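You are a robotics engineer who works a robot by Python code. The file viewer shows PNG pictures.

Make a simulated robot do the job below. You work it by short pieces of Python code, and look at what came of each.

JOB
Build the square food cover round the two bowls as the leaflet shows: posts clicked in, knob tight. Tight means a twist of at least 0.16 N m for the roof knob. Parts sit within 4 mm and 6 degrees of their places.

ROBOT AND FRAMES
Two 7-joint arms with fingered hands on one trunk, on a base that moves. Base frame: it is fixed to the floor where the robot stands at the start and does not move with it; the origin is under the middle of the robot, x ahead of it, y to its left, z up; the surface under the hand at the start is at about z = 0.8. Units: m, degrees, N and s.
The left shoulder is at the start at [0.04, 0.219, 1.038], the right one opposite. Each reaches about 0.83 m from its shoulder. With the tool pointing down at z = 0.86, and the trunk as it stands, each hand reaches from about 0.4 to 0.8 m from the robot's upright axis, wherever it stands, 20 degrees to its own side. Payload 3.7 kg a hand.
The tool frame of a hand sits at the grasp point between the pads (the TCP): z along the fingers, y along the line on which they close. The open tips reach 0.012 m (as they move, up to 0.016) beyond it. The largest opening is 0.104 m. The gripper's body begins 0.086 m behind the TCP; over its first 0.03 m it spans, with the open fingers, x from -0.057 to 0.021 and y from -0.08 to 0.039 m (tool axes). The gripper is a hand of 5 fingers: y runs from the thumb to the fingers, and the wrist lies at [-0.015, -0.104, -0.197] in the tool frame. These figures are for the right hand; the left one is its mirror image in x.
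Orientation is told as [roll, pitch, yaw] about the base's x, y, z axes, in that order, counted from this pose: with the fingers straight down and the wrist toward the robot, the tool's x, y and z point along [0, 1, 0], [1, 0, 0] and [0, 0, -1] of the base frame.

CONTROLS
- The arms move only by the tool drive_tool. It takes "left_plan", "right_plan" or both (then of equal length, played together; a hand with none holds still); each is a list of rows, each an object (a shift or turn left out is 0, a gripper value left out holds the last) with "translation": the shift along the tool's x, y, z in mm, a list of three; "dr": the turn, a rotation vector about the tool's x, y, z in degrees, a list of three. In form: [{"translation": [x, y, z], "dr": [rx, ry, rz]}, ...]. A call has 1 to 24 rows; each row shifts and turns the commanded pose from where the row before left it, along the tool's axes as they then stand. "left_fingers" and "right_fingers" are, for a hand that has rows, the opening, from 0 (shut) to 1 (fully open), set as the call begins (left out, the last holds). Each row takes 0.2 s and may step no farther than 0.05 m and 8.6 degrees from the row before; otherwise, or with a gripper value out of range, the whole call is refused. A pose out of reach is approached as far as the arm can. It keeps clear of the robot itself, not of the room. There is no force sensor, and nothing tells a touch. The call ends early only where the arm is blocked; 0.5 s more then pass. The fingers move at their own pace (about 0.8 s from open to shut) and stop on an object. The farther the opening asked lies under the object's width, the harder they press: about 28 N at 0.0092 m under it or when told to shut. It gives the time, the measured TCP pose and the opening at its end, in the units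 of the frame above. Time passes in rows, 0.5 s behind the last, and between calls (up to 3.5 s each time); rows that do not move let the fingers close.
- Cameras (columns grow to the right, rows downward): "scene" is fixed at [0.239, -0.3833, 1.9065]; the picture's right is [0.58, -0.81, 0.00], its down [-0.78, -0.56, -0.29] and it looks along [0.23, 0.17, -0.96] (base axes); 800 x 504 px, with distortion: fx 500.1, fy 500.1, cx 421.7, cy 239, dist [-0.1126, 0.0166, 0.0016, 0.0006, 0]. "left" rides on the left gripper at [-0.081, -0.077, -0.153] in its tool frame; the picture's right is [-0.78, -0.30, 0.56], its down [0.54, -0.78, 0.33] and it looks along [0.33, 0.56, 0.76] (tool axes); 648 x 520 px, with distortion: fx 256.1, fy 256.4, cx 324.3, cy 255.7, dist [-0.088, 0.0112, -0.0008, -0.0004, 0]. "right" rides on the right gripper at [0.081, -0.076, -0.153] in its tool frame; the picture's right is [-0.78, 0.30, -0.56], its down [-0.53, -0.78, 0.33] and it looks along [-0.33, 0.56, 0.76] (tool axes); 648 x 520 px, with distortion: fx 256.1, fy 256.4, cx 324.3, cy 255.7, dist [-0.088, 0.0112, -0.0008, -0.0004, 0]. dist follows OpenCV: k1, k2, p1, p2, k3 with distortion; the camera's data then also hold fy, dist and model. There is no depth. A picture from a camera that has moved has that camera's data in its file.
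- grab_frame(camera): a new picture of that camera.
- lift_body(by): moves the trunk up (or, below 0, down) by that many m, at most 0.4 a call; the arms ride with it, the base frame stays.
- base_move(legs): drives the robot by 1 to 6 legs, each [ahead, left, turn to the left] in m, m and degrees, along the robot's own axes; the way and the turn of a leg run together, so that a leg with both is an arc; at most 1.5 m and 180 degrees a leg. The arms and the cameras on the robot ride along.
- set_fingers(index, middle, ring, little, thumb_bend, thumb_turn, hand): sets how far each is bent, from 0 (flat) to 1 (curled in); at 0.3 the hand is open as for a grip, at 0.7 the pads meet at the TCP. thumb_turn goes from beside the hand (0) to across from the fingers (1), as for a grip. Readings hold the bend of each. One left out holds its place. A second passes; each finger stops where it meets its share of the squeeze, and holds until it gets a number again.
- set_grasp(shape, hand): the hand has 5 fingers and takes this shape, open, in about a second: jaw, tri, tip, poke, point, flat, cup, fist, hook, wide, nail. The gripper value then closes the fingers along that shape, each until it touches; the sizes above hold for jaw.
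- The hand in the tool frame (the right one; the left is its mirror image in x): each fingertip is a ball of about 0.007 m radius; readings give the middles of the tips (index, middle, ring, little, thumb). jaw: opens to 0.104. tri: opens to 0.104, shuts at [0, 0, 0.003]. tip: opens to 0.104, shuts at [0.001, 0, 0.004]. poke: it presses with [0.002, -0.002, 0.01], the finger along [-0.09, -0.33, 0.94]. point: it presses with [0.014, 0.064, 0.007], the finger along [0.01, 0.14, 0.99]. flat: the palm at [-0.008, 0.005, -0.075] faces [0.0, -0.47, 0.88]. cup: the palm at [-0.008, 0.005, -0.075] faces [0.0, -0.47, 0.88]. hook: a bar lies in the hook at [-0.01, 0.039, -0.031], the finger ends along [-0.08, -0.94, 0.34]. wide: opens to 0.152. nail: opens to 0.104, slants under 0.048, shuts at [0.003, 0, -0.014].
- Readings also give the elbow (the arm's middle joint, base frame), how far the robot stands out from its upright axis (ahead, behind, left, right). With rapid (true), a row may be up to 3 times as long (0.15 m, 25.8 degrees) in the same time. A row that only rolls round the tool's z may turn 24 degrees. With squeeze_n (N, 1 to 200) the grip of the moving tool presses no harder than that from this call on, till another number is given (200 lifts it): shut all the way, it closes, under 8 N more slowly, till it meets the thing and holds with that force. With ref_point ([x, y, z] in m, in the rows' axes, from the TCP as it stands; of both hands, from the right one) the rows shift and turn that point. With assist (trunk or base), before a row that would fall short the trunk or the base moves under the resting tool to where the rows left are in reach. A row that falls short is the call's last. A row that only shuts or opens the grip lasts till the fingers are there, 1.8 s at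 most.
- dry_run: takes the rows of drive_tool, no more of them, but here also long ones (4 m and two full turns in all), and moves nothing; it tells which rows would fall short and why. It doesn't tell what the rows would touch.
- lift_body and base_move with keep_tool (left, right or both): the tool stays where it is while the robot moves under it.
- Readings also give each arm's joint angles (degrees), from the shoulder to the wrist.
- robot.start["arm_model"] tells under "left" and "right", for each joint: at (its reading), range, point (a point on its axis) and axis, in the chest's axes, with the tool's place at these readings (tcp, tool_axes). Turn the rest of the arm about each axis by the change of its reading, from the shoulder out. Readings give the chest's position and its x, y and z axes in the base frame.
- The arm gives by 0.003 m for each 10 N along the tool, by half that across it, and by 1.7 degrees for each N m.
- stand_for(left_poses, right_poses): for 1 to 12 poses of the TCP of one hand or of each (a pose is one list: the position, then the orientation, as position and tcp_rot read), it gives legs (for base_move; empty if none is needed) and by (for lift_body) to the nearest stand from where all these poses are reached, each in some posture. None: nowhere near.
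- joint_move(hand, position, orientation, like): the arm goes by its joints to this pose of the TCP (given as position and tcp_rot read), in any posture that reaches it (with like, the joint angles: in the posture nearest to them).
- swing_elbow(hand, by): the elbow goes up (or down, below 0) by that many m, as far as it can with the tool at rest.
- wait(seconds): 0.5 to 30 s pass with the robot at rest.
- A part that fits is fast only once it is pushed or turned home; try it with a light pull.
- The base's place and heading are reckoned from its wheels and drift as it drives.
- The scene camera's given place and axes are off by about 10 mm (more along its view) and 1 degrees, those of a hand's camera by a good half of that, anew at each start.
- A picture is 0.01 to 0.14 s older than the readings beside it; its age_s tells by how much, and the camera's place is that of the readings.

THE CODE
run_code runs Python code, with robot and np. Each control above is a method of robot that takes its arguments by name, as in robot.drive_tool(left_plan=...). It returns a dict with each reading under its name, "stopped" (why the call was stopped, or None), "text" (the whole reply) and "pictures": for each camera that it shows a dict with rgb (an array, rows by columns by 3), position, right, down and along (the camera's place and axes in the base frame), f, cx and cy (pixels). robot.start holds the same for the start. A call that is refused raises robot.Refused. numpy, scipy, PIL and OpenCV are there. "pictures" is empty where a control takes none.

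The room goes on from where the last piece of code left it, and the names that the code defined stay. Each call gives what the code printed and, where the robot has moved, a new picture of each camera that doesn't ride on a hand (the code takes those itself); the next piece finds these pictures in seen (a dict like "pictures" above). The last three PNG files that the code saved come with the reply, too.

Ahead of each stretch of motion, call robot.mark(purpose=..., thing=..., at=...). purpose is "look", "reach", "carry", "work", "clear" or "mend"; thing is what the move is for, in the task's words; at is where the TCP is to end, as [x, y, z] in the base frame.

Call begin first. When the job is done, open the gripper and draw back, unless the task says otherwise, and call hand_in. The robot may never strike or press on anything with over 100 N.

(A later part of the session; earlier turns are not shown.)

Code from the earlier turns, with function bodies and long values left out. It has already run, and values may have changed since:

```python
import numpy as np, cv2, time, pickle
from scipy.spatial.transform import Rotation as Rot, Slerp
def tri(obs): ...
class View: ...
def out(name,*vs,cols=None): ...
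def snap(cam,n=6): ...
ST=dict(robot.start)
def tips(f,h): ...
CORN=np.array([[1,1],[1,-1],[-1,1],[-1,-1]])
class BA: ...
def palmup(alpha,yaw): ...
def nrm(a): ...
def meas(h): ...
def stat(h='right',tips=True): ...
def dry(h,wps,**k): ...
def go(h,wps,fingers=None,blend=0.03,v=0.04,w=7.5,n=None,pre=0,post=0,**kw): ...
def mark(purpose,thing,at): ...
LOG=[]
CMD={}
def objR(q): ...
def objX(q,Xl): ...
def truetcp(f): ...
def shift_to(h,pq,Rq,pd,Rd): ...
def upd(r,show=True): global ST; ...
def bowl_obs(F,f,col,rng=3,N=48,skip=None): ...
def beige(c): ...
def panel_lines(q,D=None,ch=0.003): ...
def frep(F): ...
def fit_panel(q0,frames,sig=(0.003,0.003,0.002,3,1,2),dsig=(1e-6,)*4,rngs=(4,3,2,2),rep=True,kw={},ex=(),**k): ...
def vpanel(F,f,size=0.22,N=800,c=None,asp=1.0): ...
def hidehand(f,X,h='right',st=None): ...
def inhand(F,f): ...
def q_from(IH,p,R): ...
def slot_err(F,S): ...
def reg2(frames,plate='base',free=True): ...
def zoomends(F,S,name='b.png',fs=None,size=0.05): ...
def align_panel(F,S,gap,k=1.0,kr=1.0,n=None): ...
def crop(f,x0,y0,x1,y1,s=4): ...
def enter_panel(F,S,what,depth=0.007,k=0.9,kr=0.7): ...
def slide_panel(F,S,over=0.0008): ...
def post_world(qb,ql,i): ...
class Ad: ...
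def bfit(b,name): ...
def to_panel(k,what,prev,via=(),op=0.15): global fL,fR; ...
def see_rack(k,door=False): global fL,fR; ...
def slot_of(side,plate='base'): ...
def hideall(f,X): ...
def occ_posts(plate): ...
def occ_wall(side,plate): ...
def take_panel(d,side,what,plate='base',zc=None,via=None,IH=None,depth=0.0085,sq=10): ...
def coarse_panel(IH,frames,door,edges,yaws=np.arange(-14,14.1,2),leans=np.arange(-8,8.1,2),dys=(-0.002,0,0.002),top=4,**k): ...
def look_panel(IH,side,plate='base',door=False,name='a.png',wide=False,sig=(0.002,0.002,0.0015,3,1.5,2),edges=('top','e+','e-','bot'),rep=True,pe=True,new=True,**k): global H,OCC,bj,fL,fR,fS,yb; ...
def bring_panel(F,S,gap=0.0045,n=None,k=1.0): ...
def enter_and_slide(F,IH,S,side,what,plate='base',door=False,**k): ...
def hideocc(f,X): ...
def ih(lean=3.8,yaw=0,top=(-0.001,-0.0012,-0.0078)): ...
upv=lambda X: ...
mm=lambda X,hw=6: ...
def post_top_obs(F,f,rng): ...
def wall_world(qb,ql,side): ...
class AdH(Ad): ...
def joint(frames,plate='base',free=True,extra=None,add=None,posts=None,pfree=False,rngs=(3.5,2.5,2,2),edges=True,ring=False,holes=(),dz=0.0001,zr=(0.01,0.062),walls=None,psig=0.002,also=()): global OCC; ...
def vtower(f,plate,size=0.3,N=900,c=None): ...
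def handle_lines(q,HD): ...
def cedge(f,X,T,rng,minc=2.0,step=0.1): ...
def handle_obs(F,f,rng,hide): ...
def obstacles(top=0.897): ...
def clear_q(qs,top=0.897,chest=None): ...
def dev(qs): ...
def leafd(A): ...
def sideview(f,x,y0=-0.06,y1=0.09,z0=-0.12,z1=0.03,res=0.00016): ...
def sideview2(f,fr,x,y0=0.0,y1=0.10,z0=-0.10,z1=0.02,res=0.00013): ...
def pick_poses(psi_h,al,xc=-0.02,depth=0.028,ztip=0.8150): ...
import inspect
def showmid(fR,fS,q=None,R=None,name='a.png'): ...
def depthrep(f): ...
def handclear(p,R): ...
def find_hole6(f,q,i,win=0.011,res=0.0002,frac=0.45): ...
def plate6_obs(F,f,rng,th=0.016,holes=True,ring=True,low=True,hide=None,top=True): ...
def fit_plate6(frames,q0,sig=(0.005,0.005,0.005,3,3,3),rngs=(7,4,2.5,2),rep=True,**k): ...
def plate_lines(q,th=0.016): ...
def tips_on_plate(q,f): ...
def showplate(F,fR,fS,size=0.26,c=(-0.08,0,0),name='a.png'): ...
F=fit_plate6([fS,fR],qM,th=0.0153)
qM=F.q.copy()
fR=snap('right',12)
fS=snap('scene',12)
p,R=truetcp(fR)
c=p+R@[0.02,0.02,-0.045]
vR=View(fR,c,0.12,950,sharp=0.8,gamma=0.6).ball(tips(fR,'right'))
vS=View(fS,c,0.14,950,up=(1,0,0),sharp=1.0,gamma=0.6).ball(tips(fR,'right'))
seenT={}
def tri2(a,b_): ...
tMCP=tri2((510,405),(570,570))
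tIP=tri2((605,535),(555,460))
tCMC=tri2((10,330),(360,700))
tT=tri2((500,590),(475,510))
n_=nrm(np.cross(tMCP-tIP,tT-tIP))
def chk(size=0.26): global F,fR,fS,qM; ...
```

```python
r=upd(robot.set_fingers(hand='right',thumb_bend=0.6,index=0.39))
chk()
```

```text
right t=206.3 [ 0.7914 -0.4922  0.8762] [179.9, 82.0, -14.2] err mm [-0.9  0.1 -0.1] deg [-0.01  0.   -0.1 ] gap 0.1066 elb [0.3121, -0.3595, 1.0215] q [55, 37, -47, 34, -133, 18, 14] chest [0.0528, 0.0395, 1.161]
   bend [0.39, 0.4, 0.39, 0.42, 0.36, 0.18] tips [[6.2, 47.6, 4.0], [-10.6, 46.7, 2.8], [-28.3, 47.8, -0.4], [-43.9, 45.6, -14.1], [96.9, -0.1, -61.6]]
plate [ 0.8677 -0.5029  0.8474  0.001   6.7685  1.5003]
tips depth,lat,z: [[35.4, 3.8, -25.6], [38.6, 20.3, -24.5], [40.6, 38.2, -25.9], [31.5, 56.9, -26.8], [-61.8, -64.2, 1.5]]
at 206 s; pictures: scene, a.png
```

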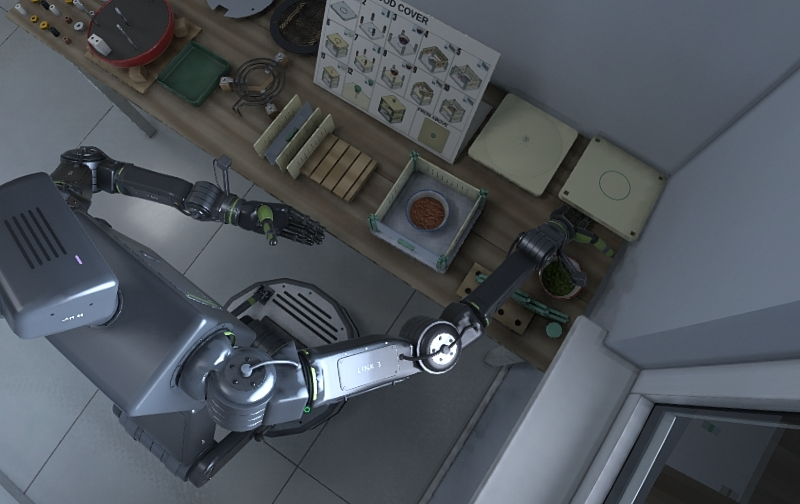

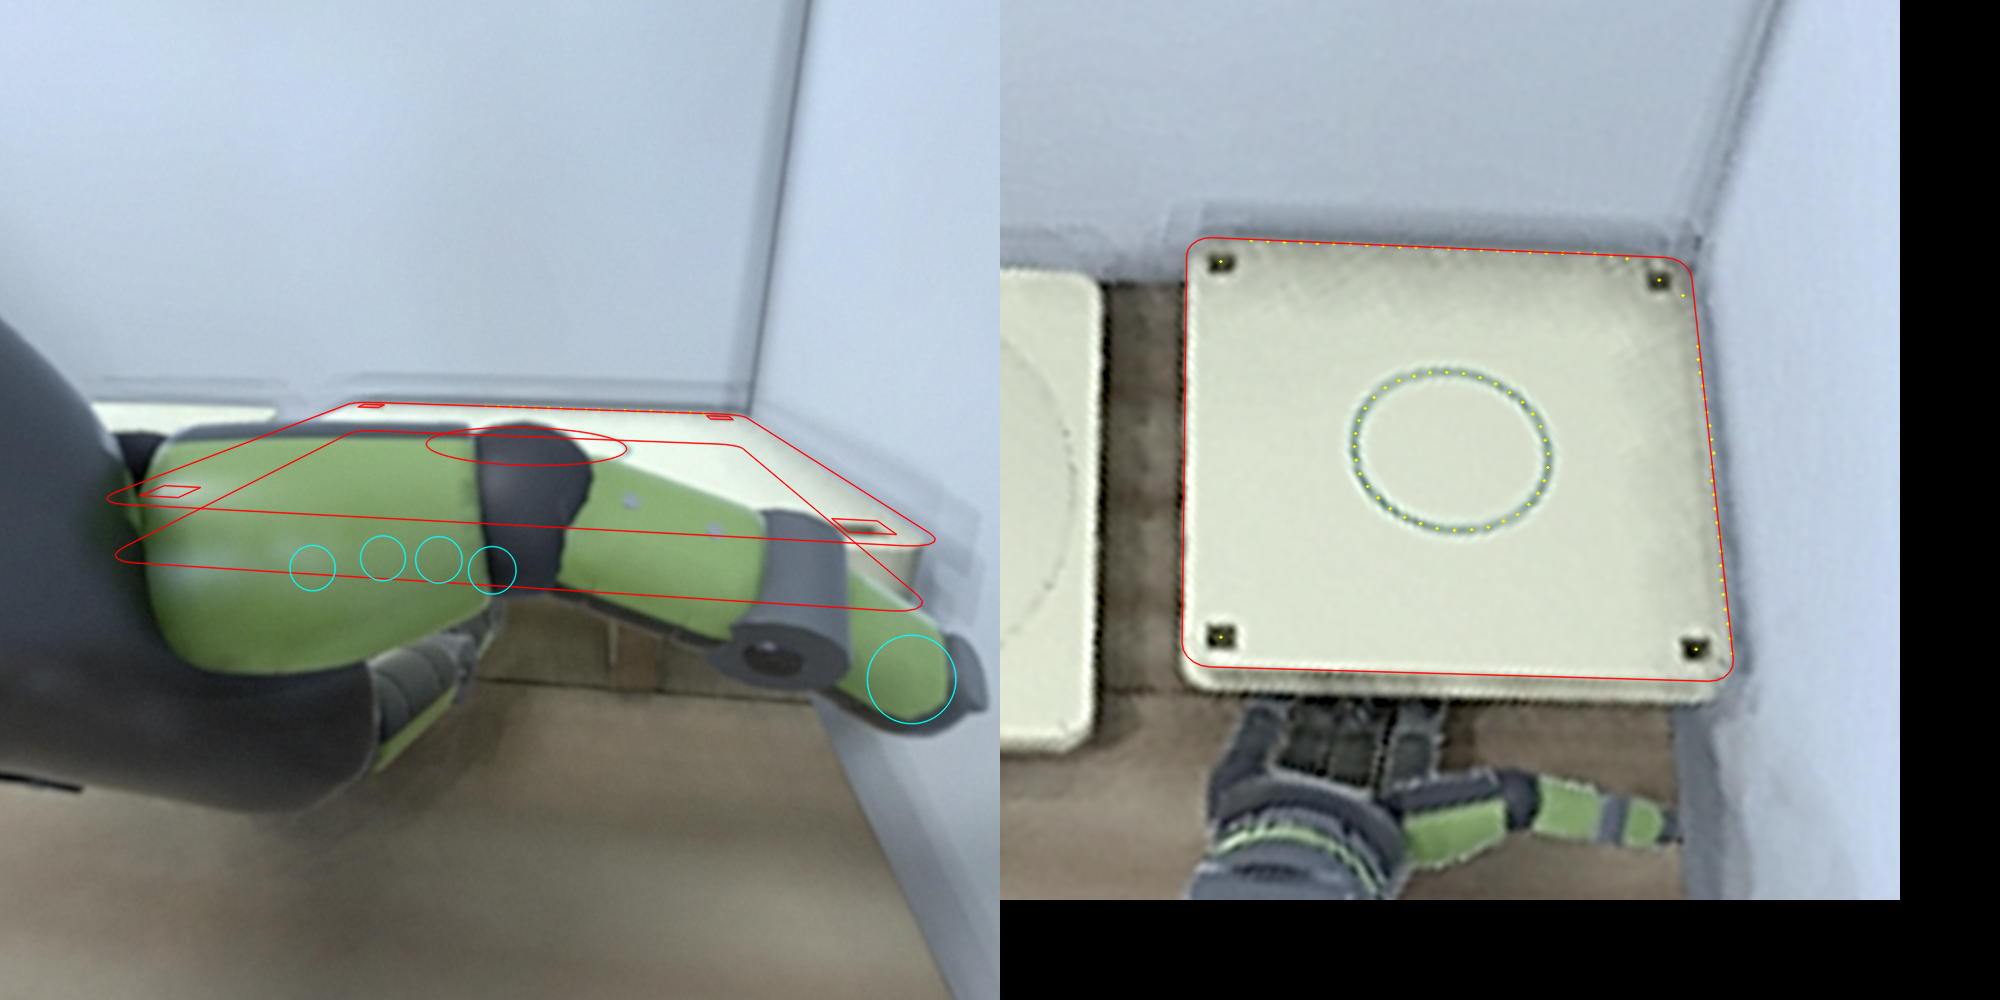

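```python
r=upd(robot.set_fingers(hand='right',thumb_turn=1.0))
chk()
```

```text
right t=207.5 [ 0.7913 -0.4921  0.8763] [179.8, 81.9, -14.3] err mm [-1.   0.2 -0. ] deg [-0.05 -0.09 -0.1 ] gap 0.0741 elb [0.3121, -0.3595, 1.0215] q [55, 37, -47, 34, -133, 18, 14] chest [0.0527, 0.0395, 1.161]
   bend [0.39, 0.4, 0.39, 0.41, 0.38, 0.37] tips [[6.2, 47.6, 4.0], [-10.6, 46.7, 2.8], [-28.3, 47.8, -0.4], [-43.9, 45.6, -14.1], [62.9, -19.3, -13.5]]
plate [ 0.8694 -0.5033  0.8451 -0.44    7.1042  1.3848]
tips depth,lat,z: [[33.5, 4.3, -23.7], [36.6, 20.8, -22.6], [38.6, 38.7, -23.8], [29.4, 57.4, -24.6], [-14.9, -43.5, 34.3]]
at 207 s; pictures: scene, a.png
```

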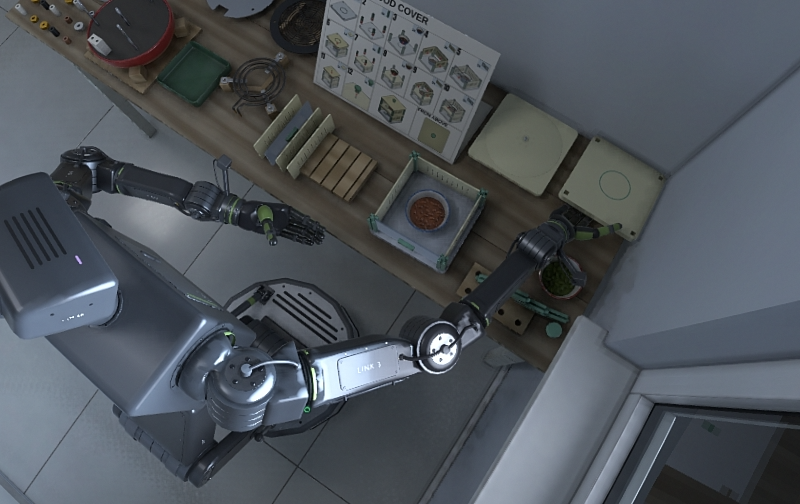

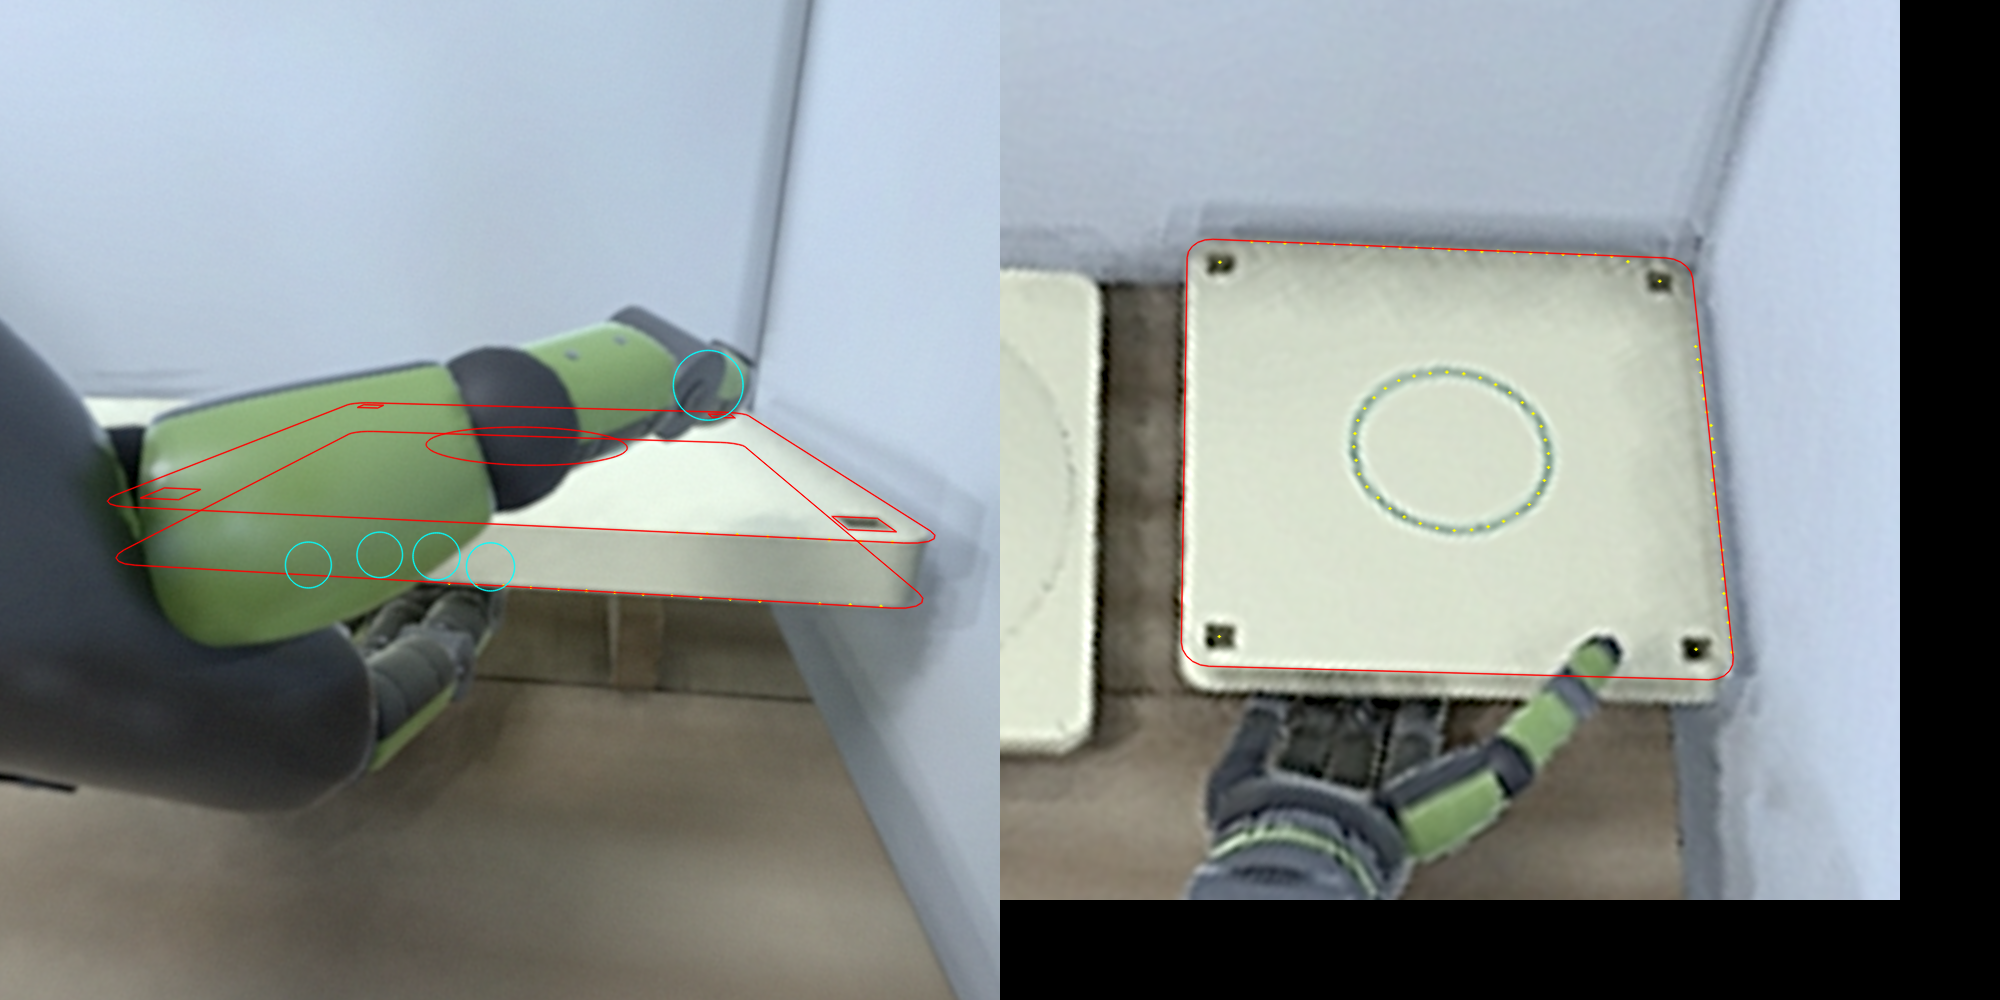

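```python
r=upd(robot.set_fingers(hand='right',thumb_turn=1.0,thumb_bend=0.7))
stat('right')
if ST['right_bend'][5]<0.9: r=upd(robot.wait(seconds=0.8))
chk()
```

```text
right t=208.8 [ 0.7913 -0.4922  0.8761] [179.9, 82.1, -14.2] err mm [-1.   0.1 -0.2] deg [ 0.01  0.1  -0.1 ] gap 0.05 elb [0.3121, -0.3595, 1.0215] q [55, 37, -47, 34, -134, 18, 14] chest [0.0528, 0.0395, 1.161]
   bend [0.39, 0.39, 0.39, 0.43, 0.7, 0.76] tips [[6.2, 47.6, 4.0], [-10.6, 46.7, 2.8], [-28.3, 47.8, -0.4], [-39.9, 46.4, -14.0], [35.4, -9.9, -1.0]]
right t=209.6 [ 0.7913 -0.4921  0.8762] [179.9, 82.1, -14.2] err mm [-1.   0.2 -0.1] deg [ 0.01  0.1  -0.1 ] gap 0.0409 elb [0.3121, -0.3595, 1.0215] q [55, 37, -47, 34, -134, 18, 14] chest [0.0527, 0.0395, 1.161]
   bend [0.39, 0.39, 0.39, 0.43, 0.71, 1.0] tips [[6.2, 47.6, 4.0], [-10.6, 46.7, 2.8], [-28.3, 47.8, -0.4], [-39.9, 46.4, -14.0], [0.5, -8.1, 3.5]]
plate [ 0.8685 -0.503   0.8462 -0.1591  6.2359  1.3427]
tips depth,lat,z: [[34.1, 3.9, -24.0], [37.2, 20.5, -22.9], [39.1, 38.3, -24.2], [29.2, 53.2, -25.8], [21.8, 11.6, 30.1]]
at 210 s; pictures: scene, a.png
```

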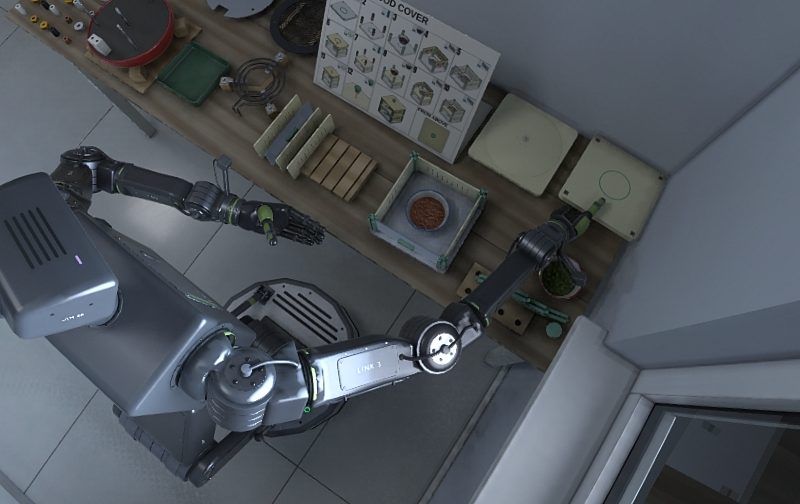

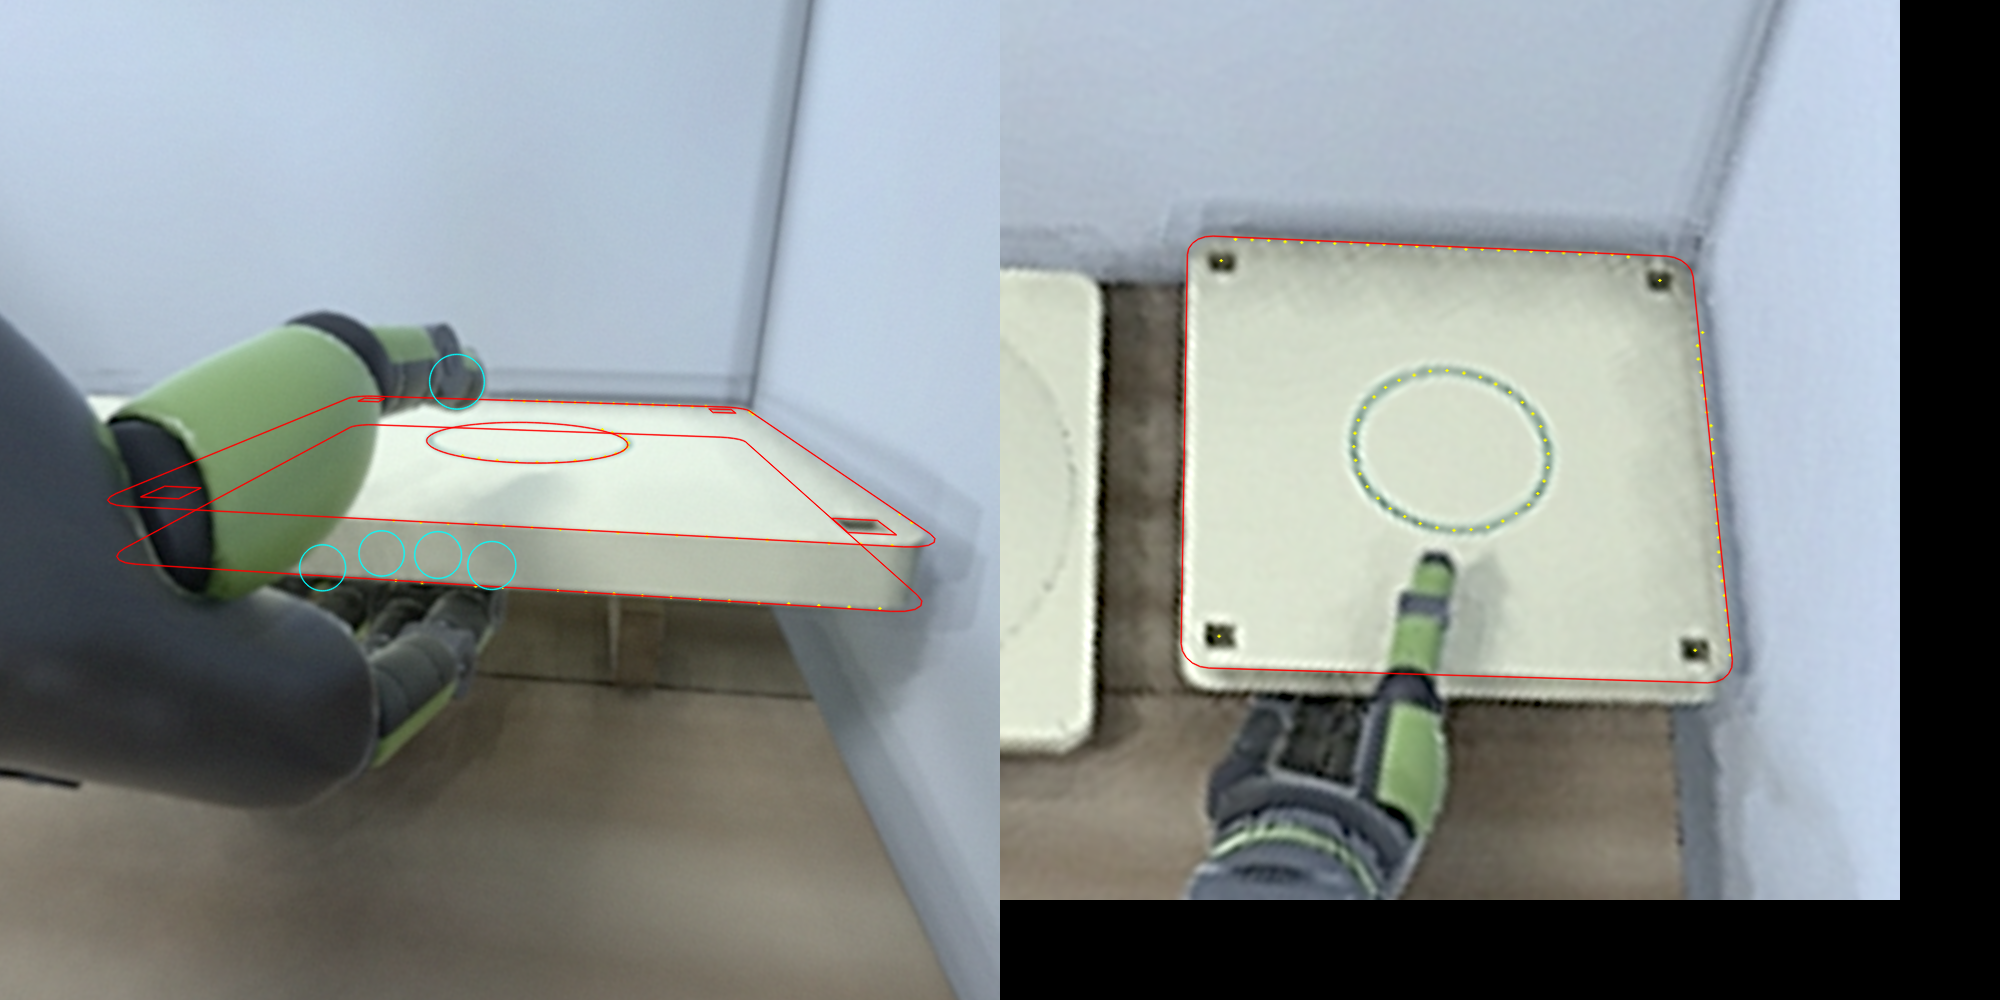

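```python
mark('reach','middle plate',CMD['right'][0])
r=upd(robot.set_fingers(hand='right',index=0.445,middle=0.435,ring=0.44,little=0.44,thumb_bend=0.81))
chk()
```

```text
right t=211.5 [ 0.7924 -0.492   0.8766] [-179.6, 82.3, -13.6] err mm [0.1 0.3 0.3] deg [0.12 0.28 0.  ] gap 0.0168 elb [0.314, -0.3597, 1.0264] q [56, 37, -47, 34, -133, 18, 13] chest [0.0527, 0.0368, 1.162]
   bend [0.42, 0.42, 0.44, 0.44, 0.82, 1.0] tips [[5.3, 44.1, 3.0], [-11.1, 43.0, 3.1], [-28.3, 41.1, -0.2], [-43.1, 42.7, -12.1], [5.7, 15.0, -7.4]]
plate [ 0.867  -0.5064  0.8499  7.4151  3.4644 -1.6713]
tips depth,lat,z: [[34.1, 3.0, -21.4], [37.6, 19.1, -22.1], [37.8, 36.7, -22.9], [30.0, 53.1, -28.7], [18.4, 9.1, 4.6]]
at 211 s; pictures: scene, a.png
```

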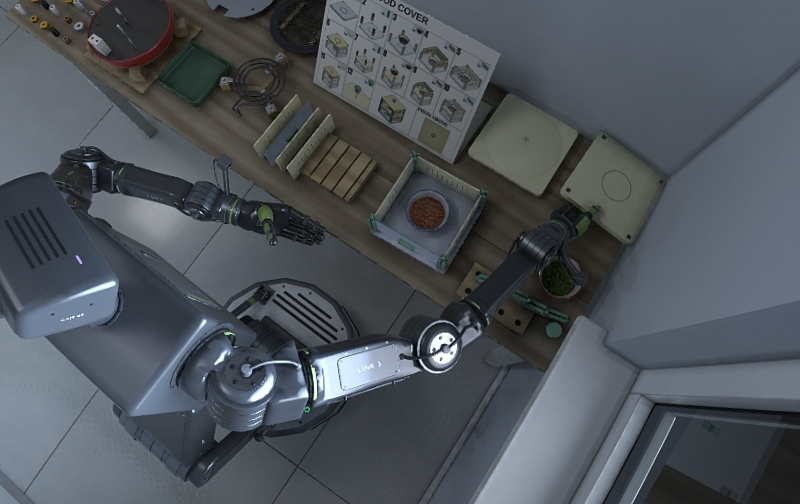

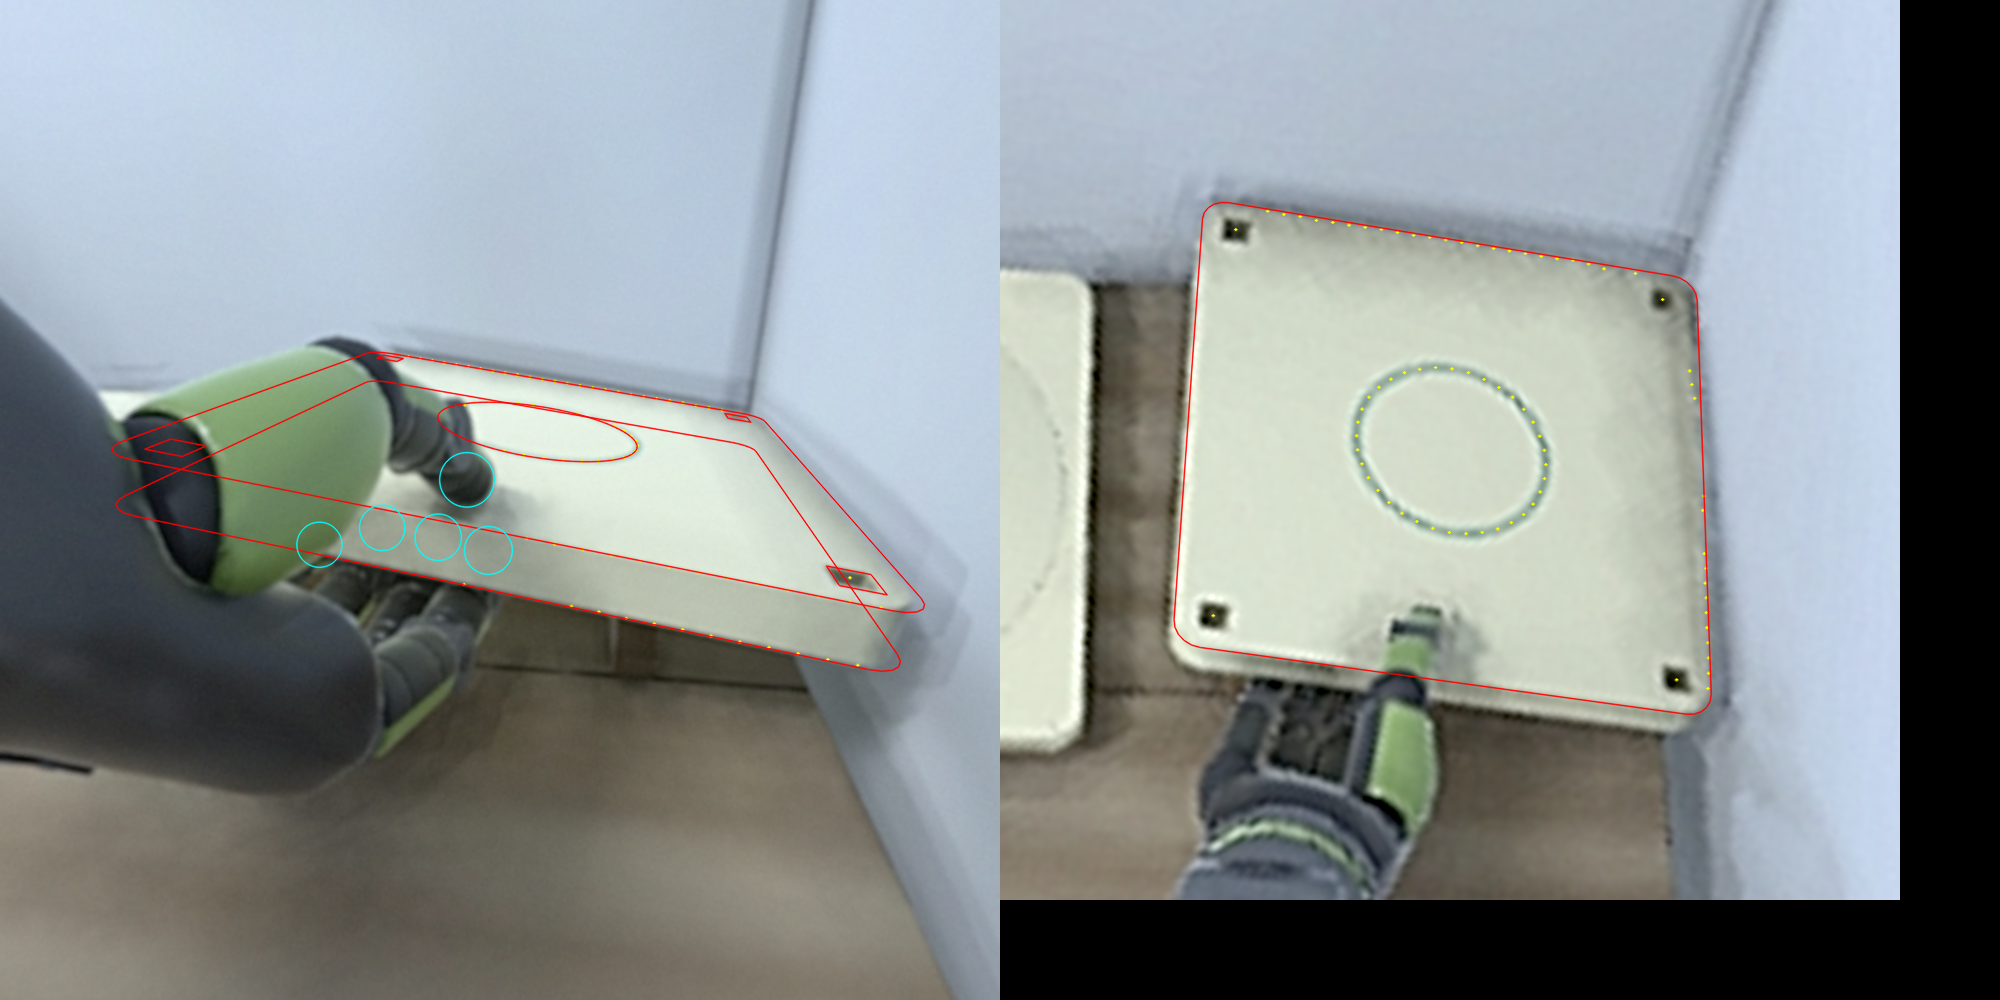

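```python
def inhand6(q,f):
    p,R=truetcp(f); return R.T@(q[:3]-p),R.T@objR(q)
def q_of(p,R,IH):
    Rw_=R@IH[1]; return np.r_[p+R@IH[0],Rot.from_matrix(Rw_).as_euler('XYZ',degrees=True)]
def tcp_for6(q,IH):
    R=objR(q)@IH[1].T; return q[:3]-R@IH[0],R
IHM=inhand6(qM,fR); print(IHM[0]*1000,np.degrees(Rot.from_matrix(palmup(0,0)@IHM[1]).as_euler('XYZ')))
qa=qM+[-0.004,0.004,0.012,-2,0,0]; qb=np.r_[qM[:3]+[-0.016,0.014,0.034],0,2,0]
wa=shift_to('right',qM[:3],objR(qM),qa[:3],objR(qa)); wb=shift_to('right',qM[:3],objR(qM),qb[:3],objR(qb))
print(wa[0],wb[0],handclear(*wb))
d=dry('right',[wa+(0.005,),wb+(0.008,)],w=2)
```

```text
[-4.0392 36.6822 71.6495] [ 6.4448 12.8039 11.3979]
[ 0.7883 -0.4874  0.8878] [ 0.7753 -0.4772  0.9064] [0.08  0.07  0.046 0.034 0.05  0.065 0.085 0.082 0.102 0.125 0.15  0.094 0.116 0.105 0.094]
dry 7 every row is in reach
at 211 s; pictures: scene
```

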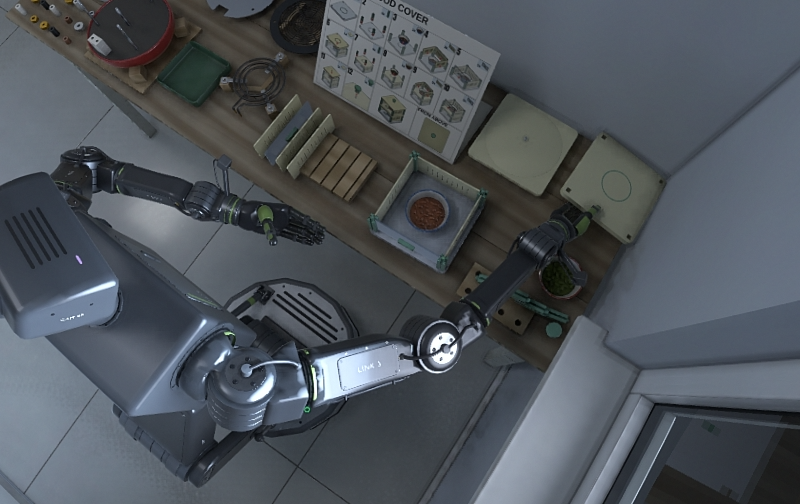

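```python
mark('carry','middle plate',wb[0])
r=go('right',[wa+(0.005,),wb+(0.008,)],w=2,blend=0.006)
qM=q_of(*meas('right'),IHM)
chk()
IHM=inhand6(qM,fR); print(IHM[0]*1000,np.degrees(Rot.from_matrix(palmup(0,0)@IHM[1]).as_euler('XYZ')))
```

```text
right t=213.3 [ 0.7763 -0.4775  0.9091] [148.4, 77.2, -43.5] err mm [ 1.  -0.3  2.7] deg [0.17 0.24 0.04] gap 0.0206 elb [0.2797, -0.3871, 1.0153] q [49, 44, -44, 53, -156, 24, 32] chest [0.0524, 0.0367, 1.1616]
   bend [0.39, 0.4, 0.43, 0.44, 0.84, 1.0] tips [[4.3, 47.5, 3.3], [-10.9, 45.5, 3.9], [-27.4, 42.3, 0.3], [-42.6, 43.3, -13.2], [5.2, 13.6, -6.6]]
plate [ 0.8532 -0.4923  0.8672  3.9894 14.7663  0.8648]
tips depth,lat,z: [[36.4, 3.5, -20.5], [40.3, 18.3, -20.3], [40.3, 35.5, -21.1], [33.0, 52.4, -29.7], [14.1, 12.2, 5.4]]
[-7.1001 55.4321 68.9963] [ 7.8256 26.1296 12.3029]
at 213 s; pictures: scene, a.png
```

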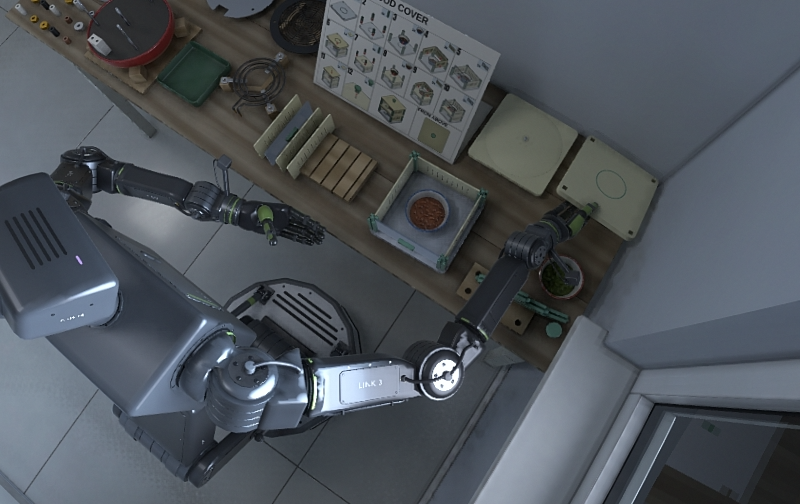

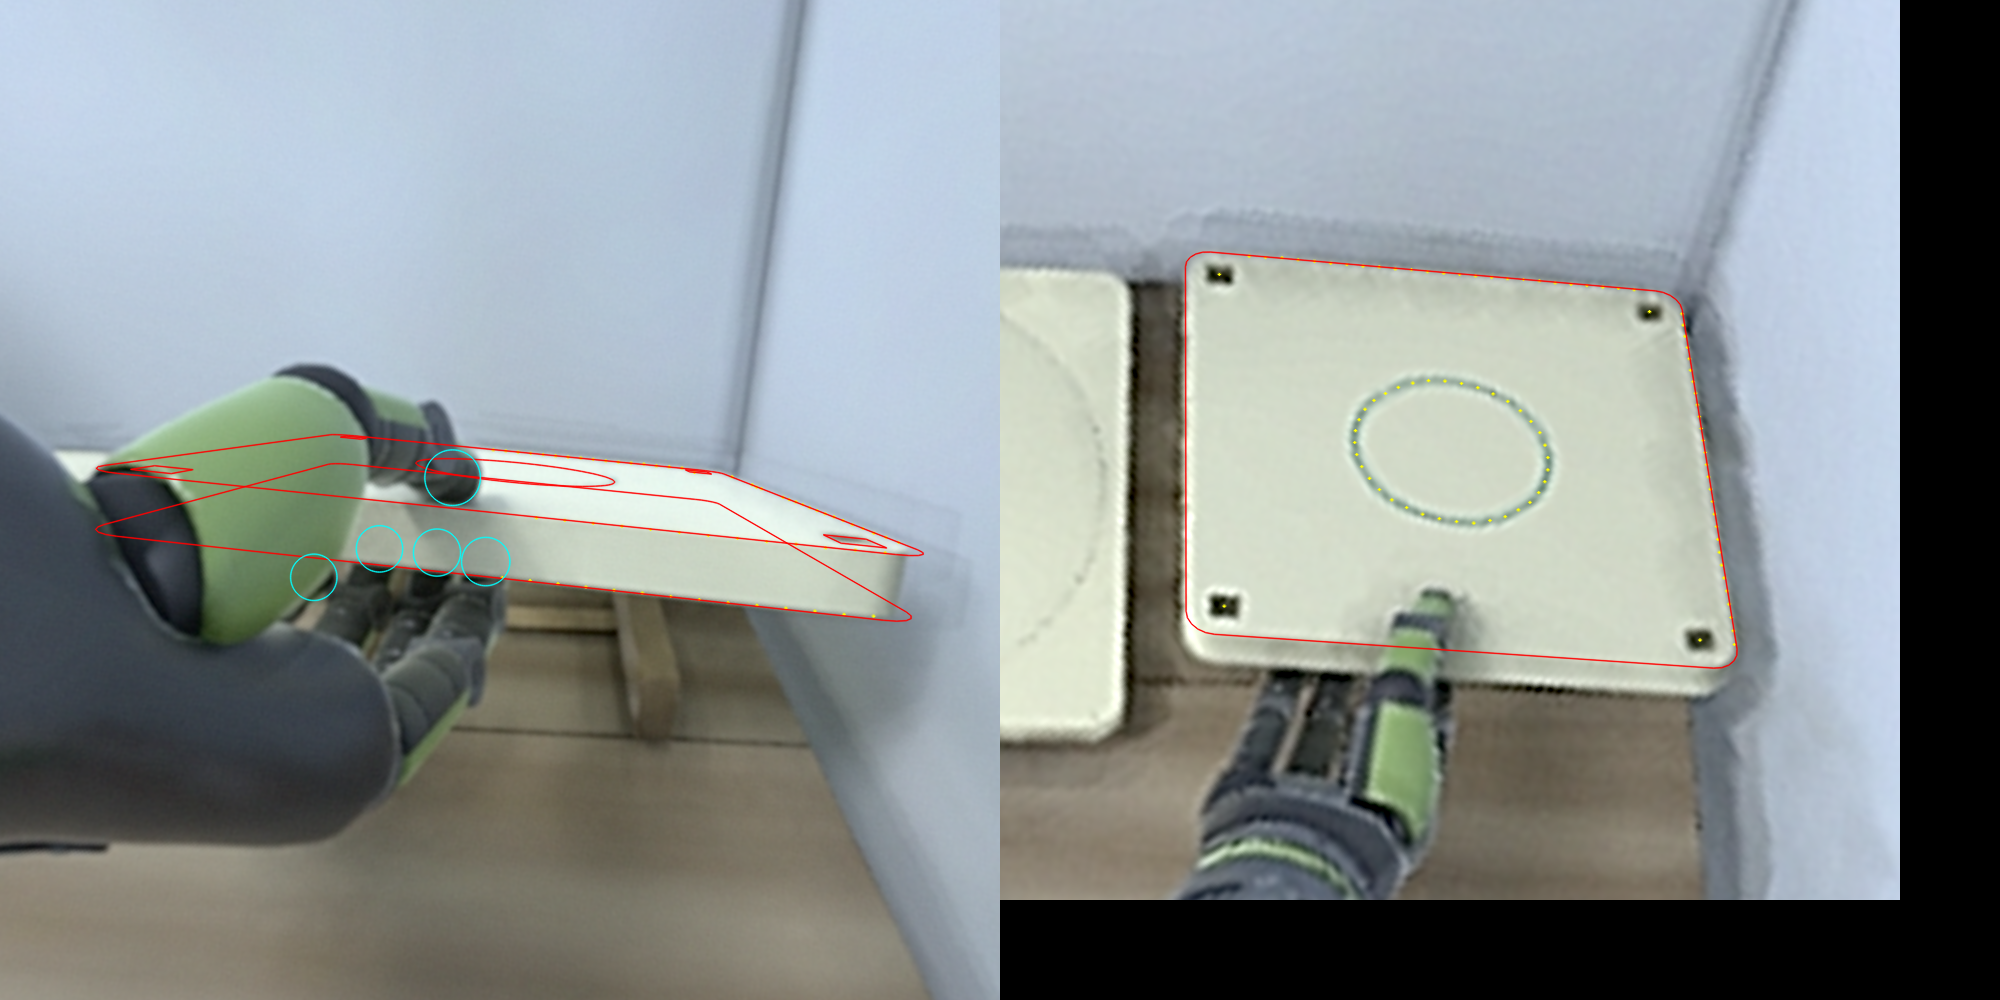

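```python
mark('carry','middle plate',CMD['right'][0])
r=upd(robot.set_fingers(hand='right',index=0.505,middle=0.47,thumb_bend=0.82))
qM=qM+[0,0,0.005,-2,-6,0]
chk()
IHM=inhand6(qM,fR); print(IHM[0]*1000,np.degrees(Rot.from_matrix(palmup(0,0)@IHM[1]).as_euler('XYZ')))
```

```text
right t=214.4 [ 0.7756 -0.4769  0.9069] [148.7, 77.1, -43.3] err mm [0.3 0.3 0.5] deg [ 0.15  0.12 -0.05] gap 0.0202 elb [0.2794, -0.3875, 1.0147] q [49, 43, -44, 53, -157, 25, 32] chest [0.0525, 0.0367, 1.1616]
   bend [0.44, 0.45, 0.44, 0.44, 0.8, 1.0] tips [[6.5, 40.5, 4.2], [-11.1, 40.1, 4.3], [-26.6, 41.1, -0.5], [-42.6, 43.3, -13.2], [2.9, 5.7, -2.1]]
plate [ 0.8601 -0.4947  0.8589 -0.125  13.4671  1.1743]
tips depth,lat,z: [[24.9, 6.0, -7.7], [29.3, 23.0, -8.3], [29.5, 38.8, -12.2], [23.2, 56.6, -20.3], [6.9, 16.3, 21.2]]
[-6.7174 63.2544 75.5568] [ 3.7764 24.1574 13.4206]
at 214 s; pictures: scene, a.png
```

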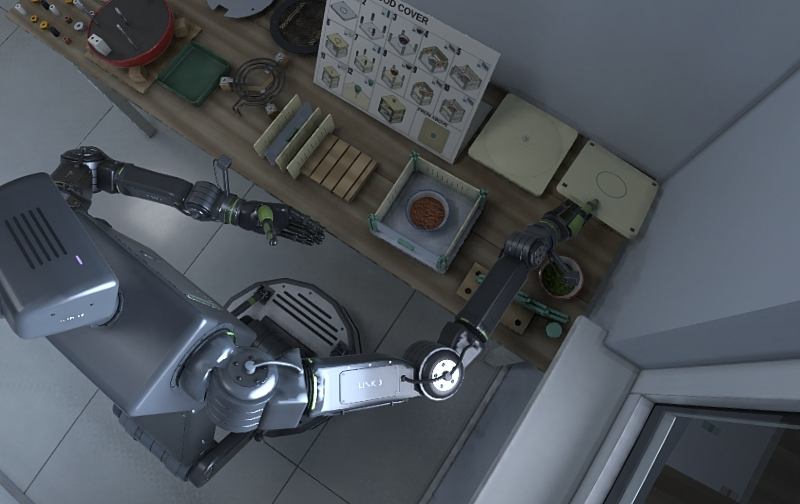

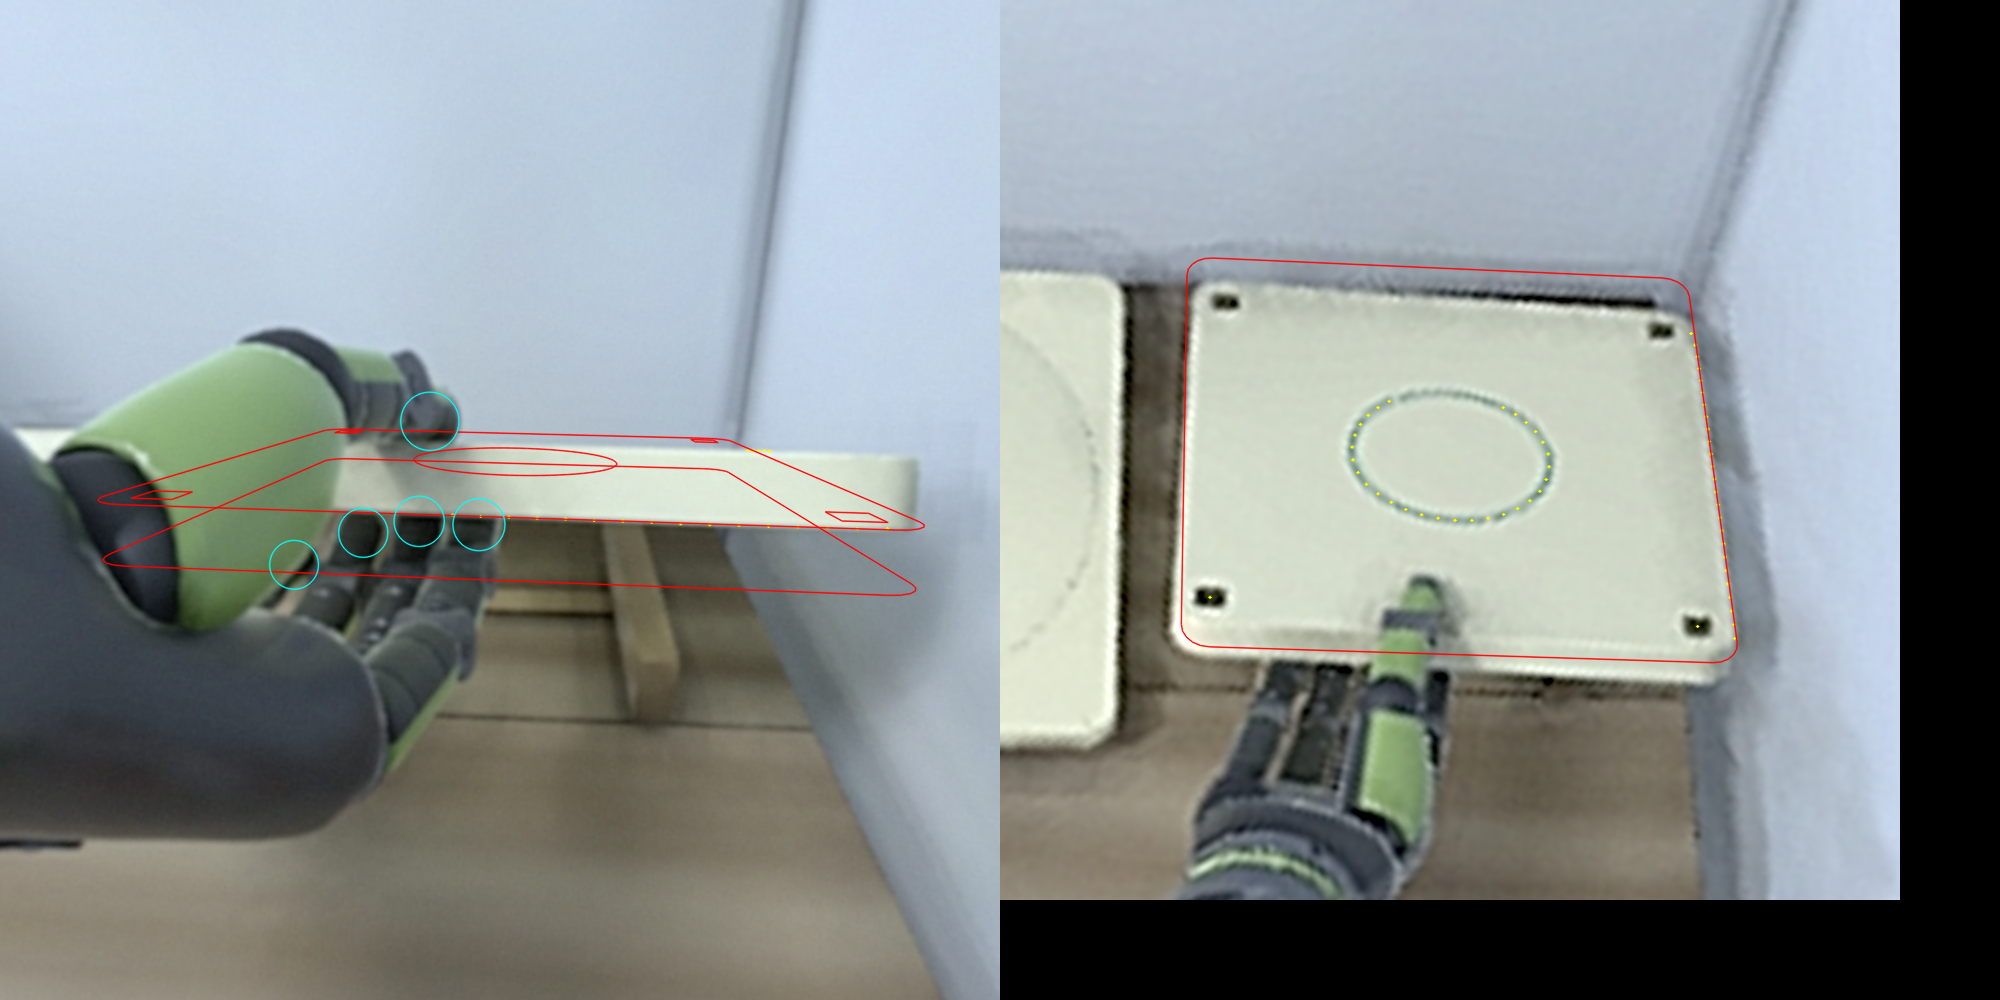

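```python
F=fit_plate6([fS,fR],[0.848,-0.492,0.867,0.5,22,1.2],th=0.0153,rngs=(6,4,2.5,2))
qM=F.q.copy(); tips_on_plate(qM,fR); showplate(F,fR,fS)
IHM=inhand6(qM,fR); print(IHM[0]*1000,np.degrees(Rot.from_matrix(palmup(0,0)@IHM[1]).as_euler('XYZ')))
print('lowest corners',objX(qM,np.c_[CORN*0.1,-0.0153*np.ones(4)]).round(4).tolist())
for x in (0.90,0.915,0.93): 
    n=objR(qM)[:,2]; o_=objX(qM,[0,0,-0.0153]); print(x,[round(o_[2]-(n[0]*(x-o_[0])+n[1]*(y-o_[1]))/n[2],4) for y in(-0.43,-0.54)])
print(LOG[-1]['text'][:200])
```

```text
plate [ 0.8536 -0.4938  0.8656] [-0.14 20.74 -0.81] sd [0.29 0.1  0.31] [0.12 0.1  0.1 ]
   sh0 n1 0.08±0.12 | sh1 n1 0.20±0.08 | sh2 n1 0.01±0.02 | sh3 n1 0.11±0.11 | sr n36 0.10±0.11 | st0 n26 -0.00±0.11 | st1 n28 -0.20±0.07 | st3 n28 -0.20±0.12 | rt2 n11 -0.20±0.08 | rb2 n15 0.71±0.35
tips depth,lat,z: [[34.7, 2.7, -21.2], [38.6, 19.8, -21.3], [38.7, 35.6, -25.1], [32.8, 53.2, -34.0], [12.9, 12.3, 5.2]]
[-5.3631 55.5497 70.497 ] [ 1.9646 31.2508 12.2767]
lowest corners [[0.9431, -0.3954, 0.8151], [0.9404, -0.5953, 0.8166], [0.756, -0.3924, 0.8859], [0.7534, -0.5923, 0.8874]]
0.9 [np.float64(0.8315), np.float64(0.8318)]
0.915 [np.float64(0.8258), np.float64(0.8261)]
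0.93 [np.float64(0.8202), np.float64(0.8204)]
clock: 214.4
left_position: [0.3429, -0.0181, 0.937]
left_tcp_rot: [-114.8, 40.9, -25.1]
left_finger_gap: 0.1039
left_shape: jaw
left_bend: [0.3, 0.3, 0.3, 0.3, 0.3, 0.97]
left_fingertips: [[-0.0063,
at 214 s; pictures: a.png
```

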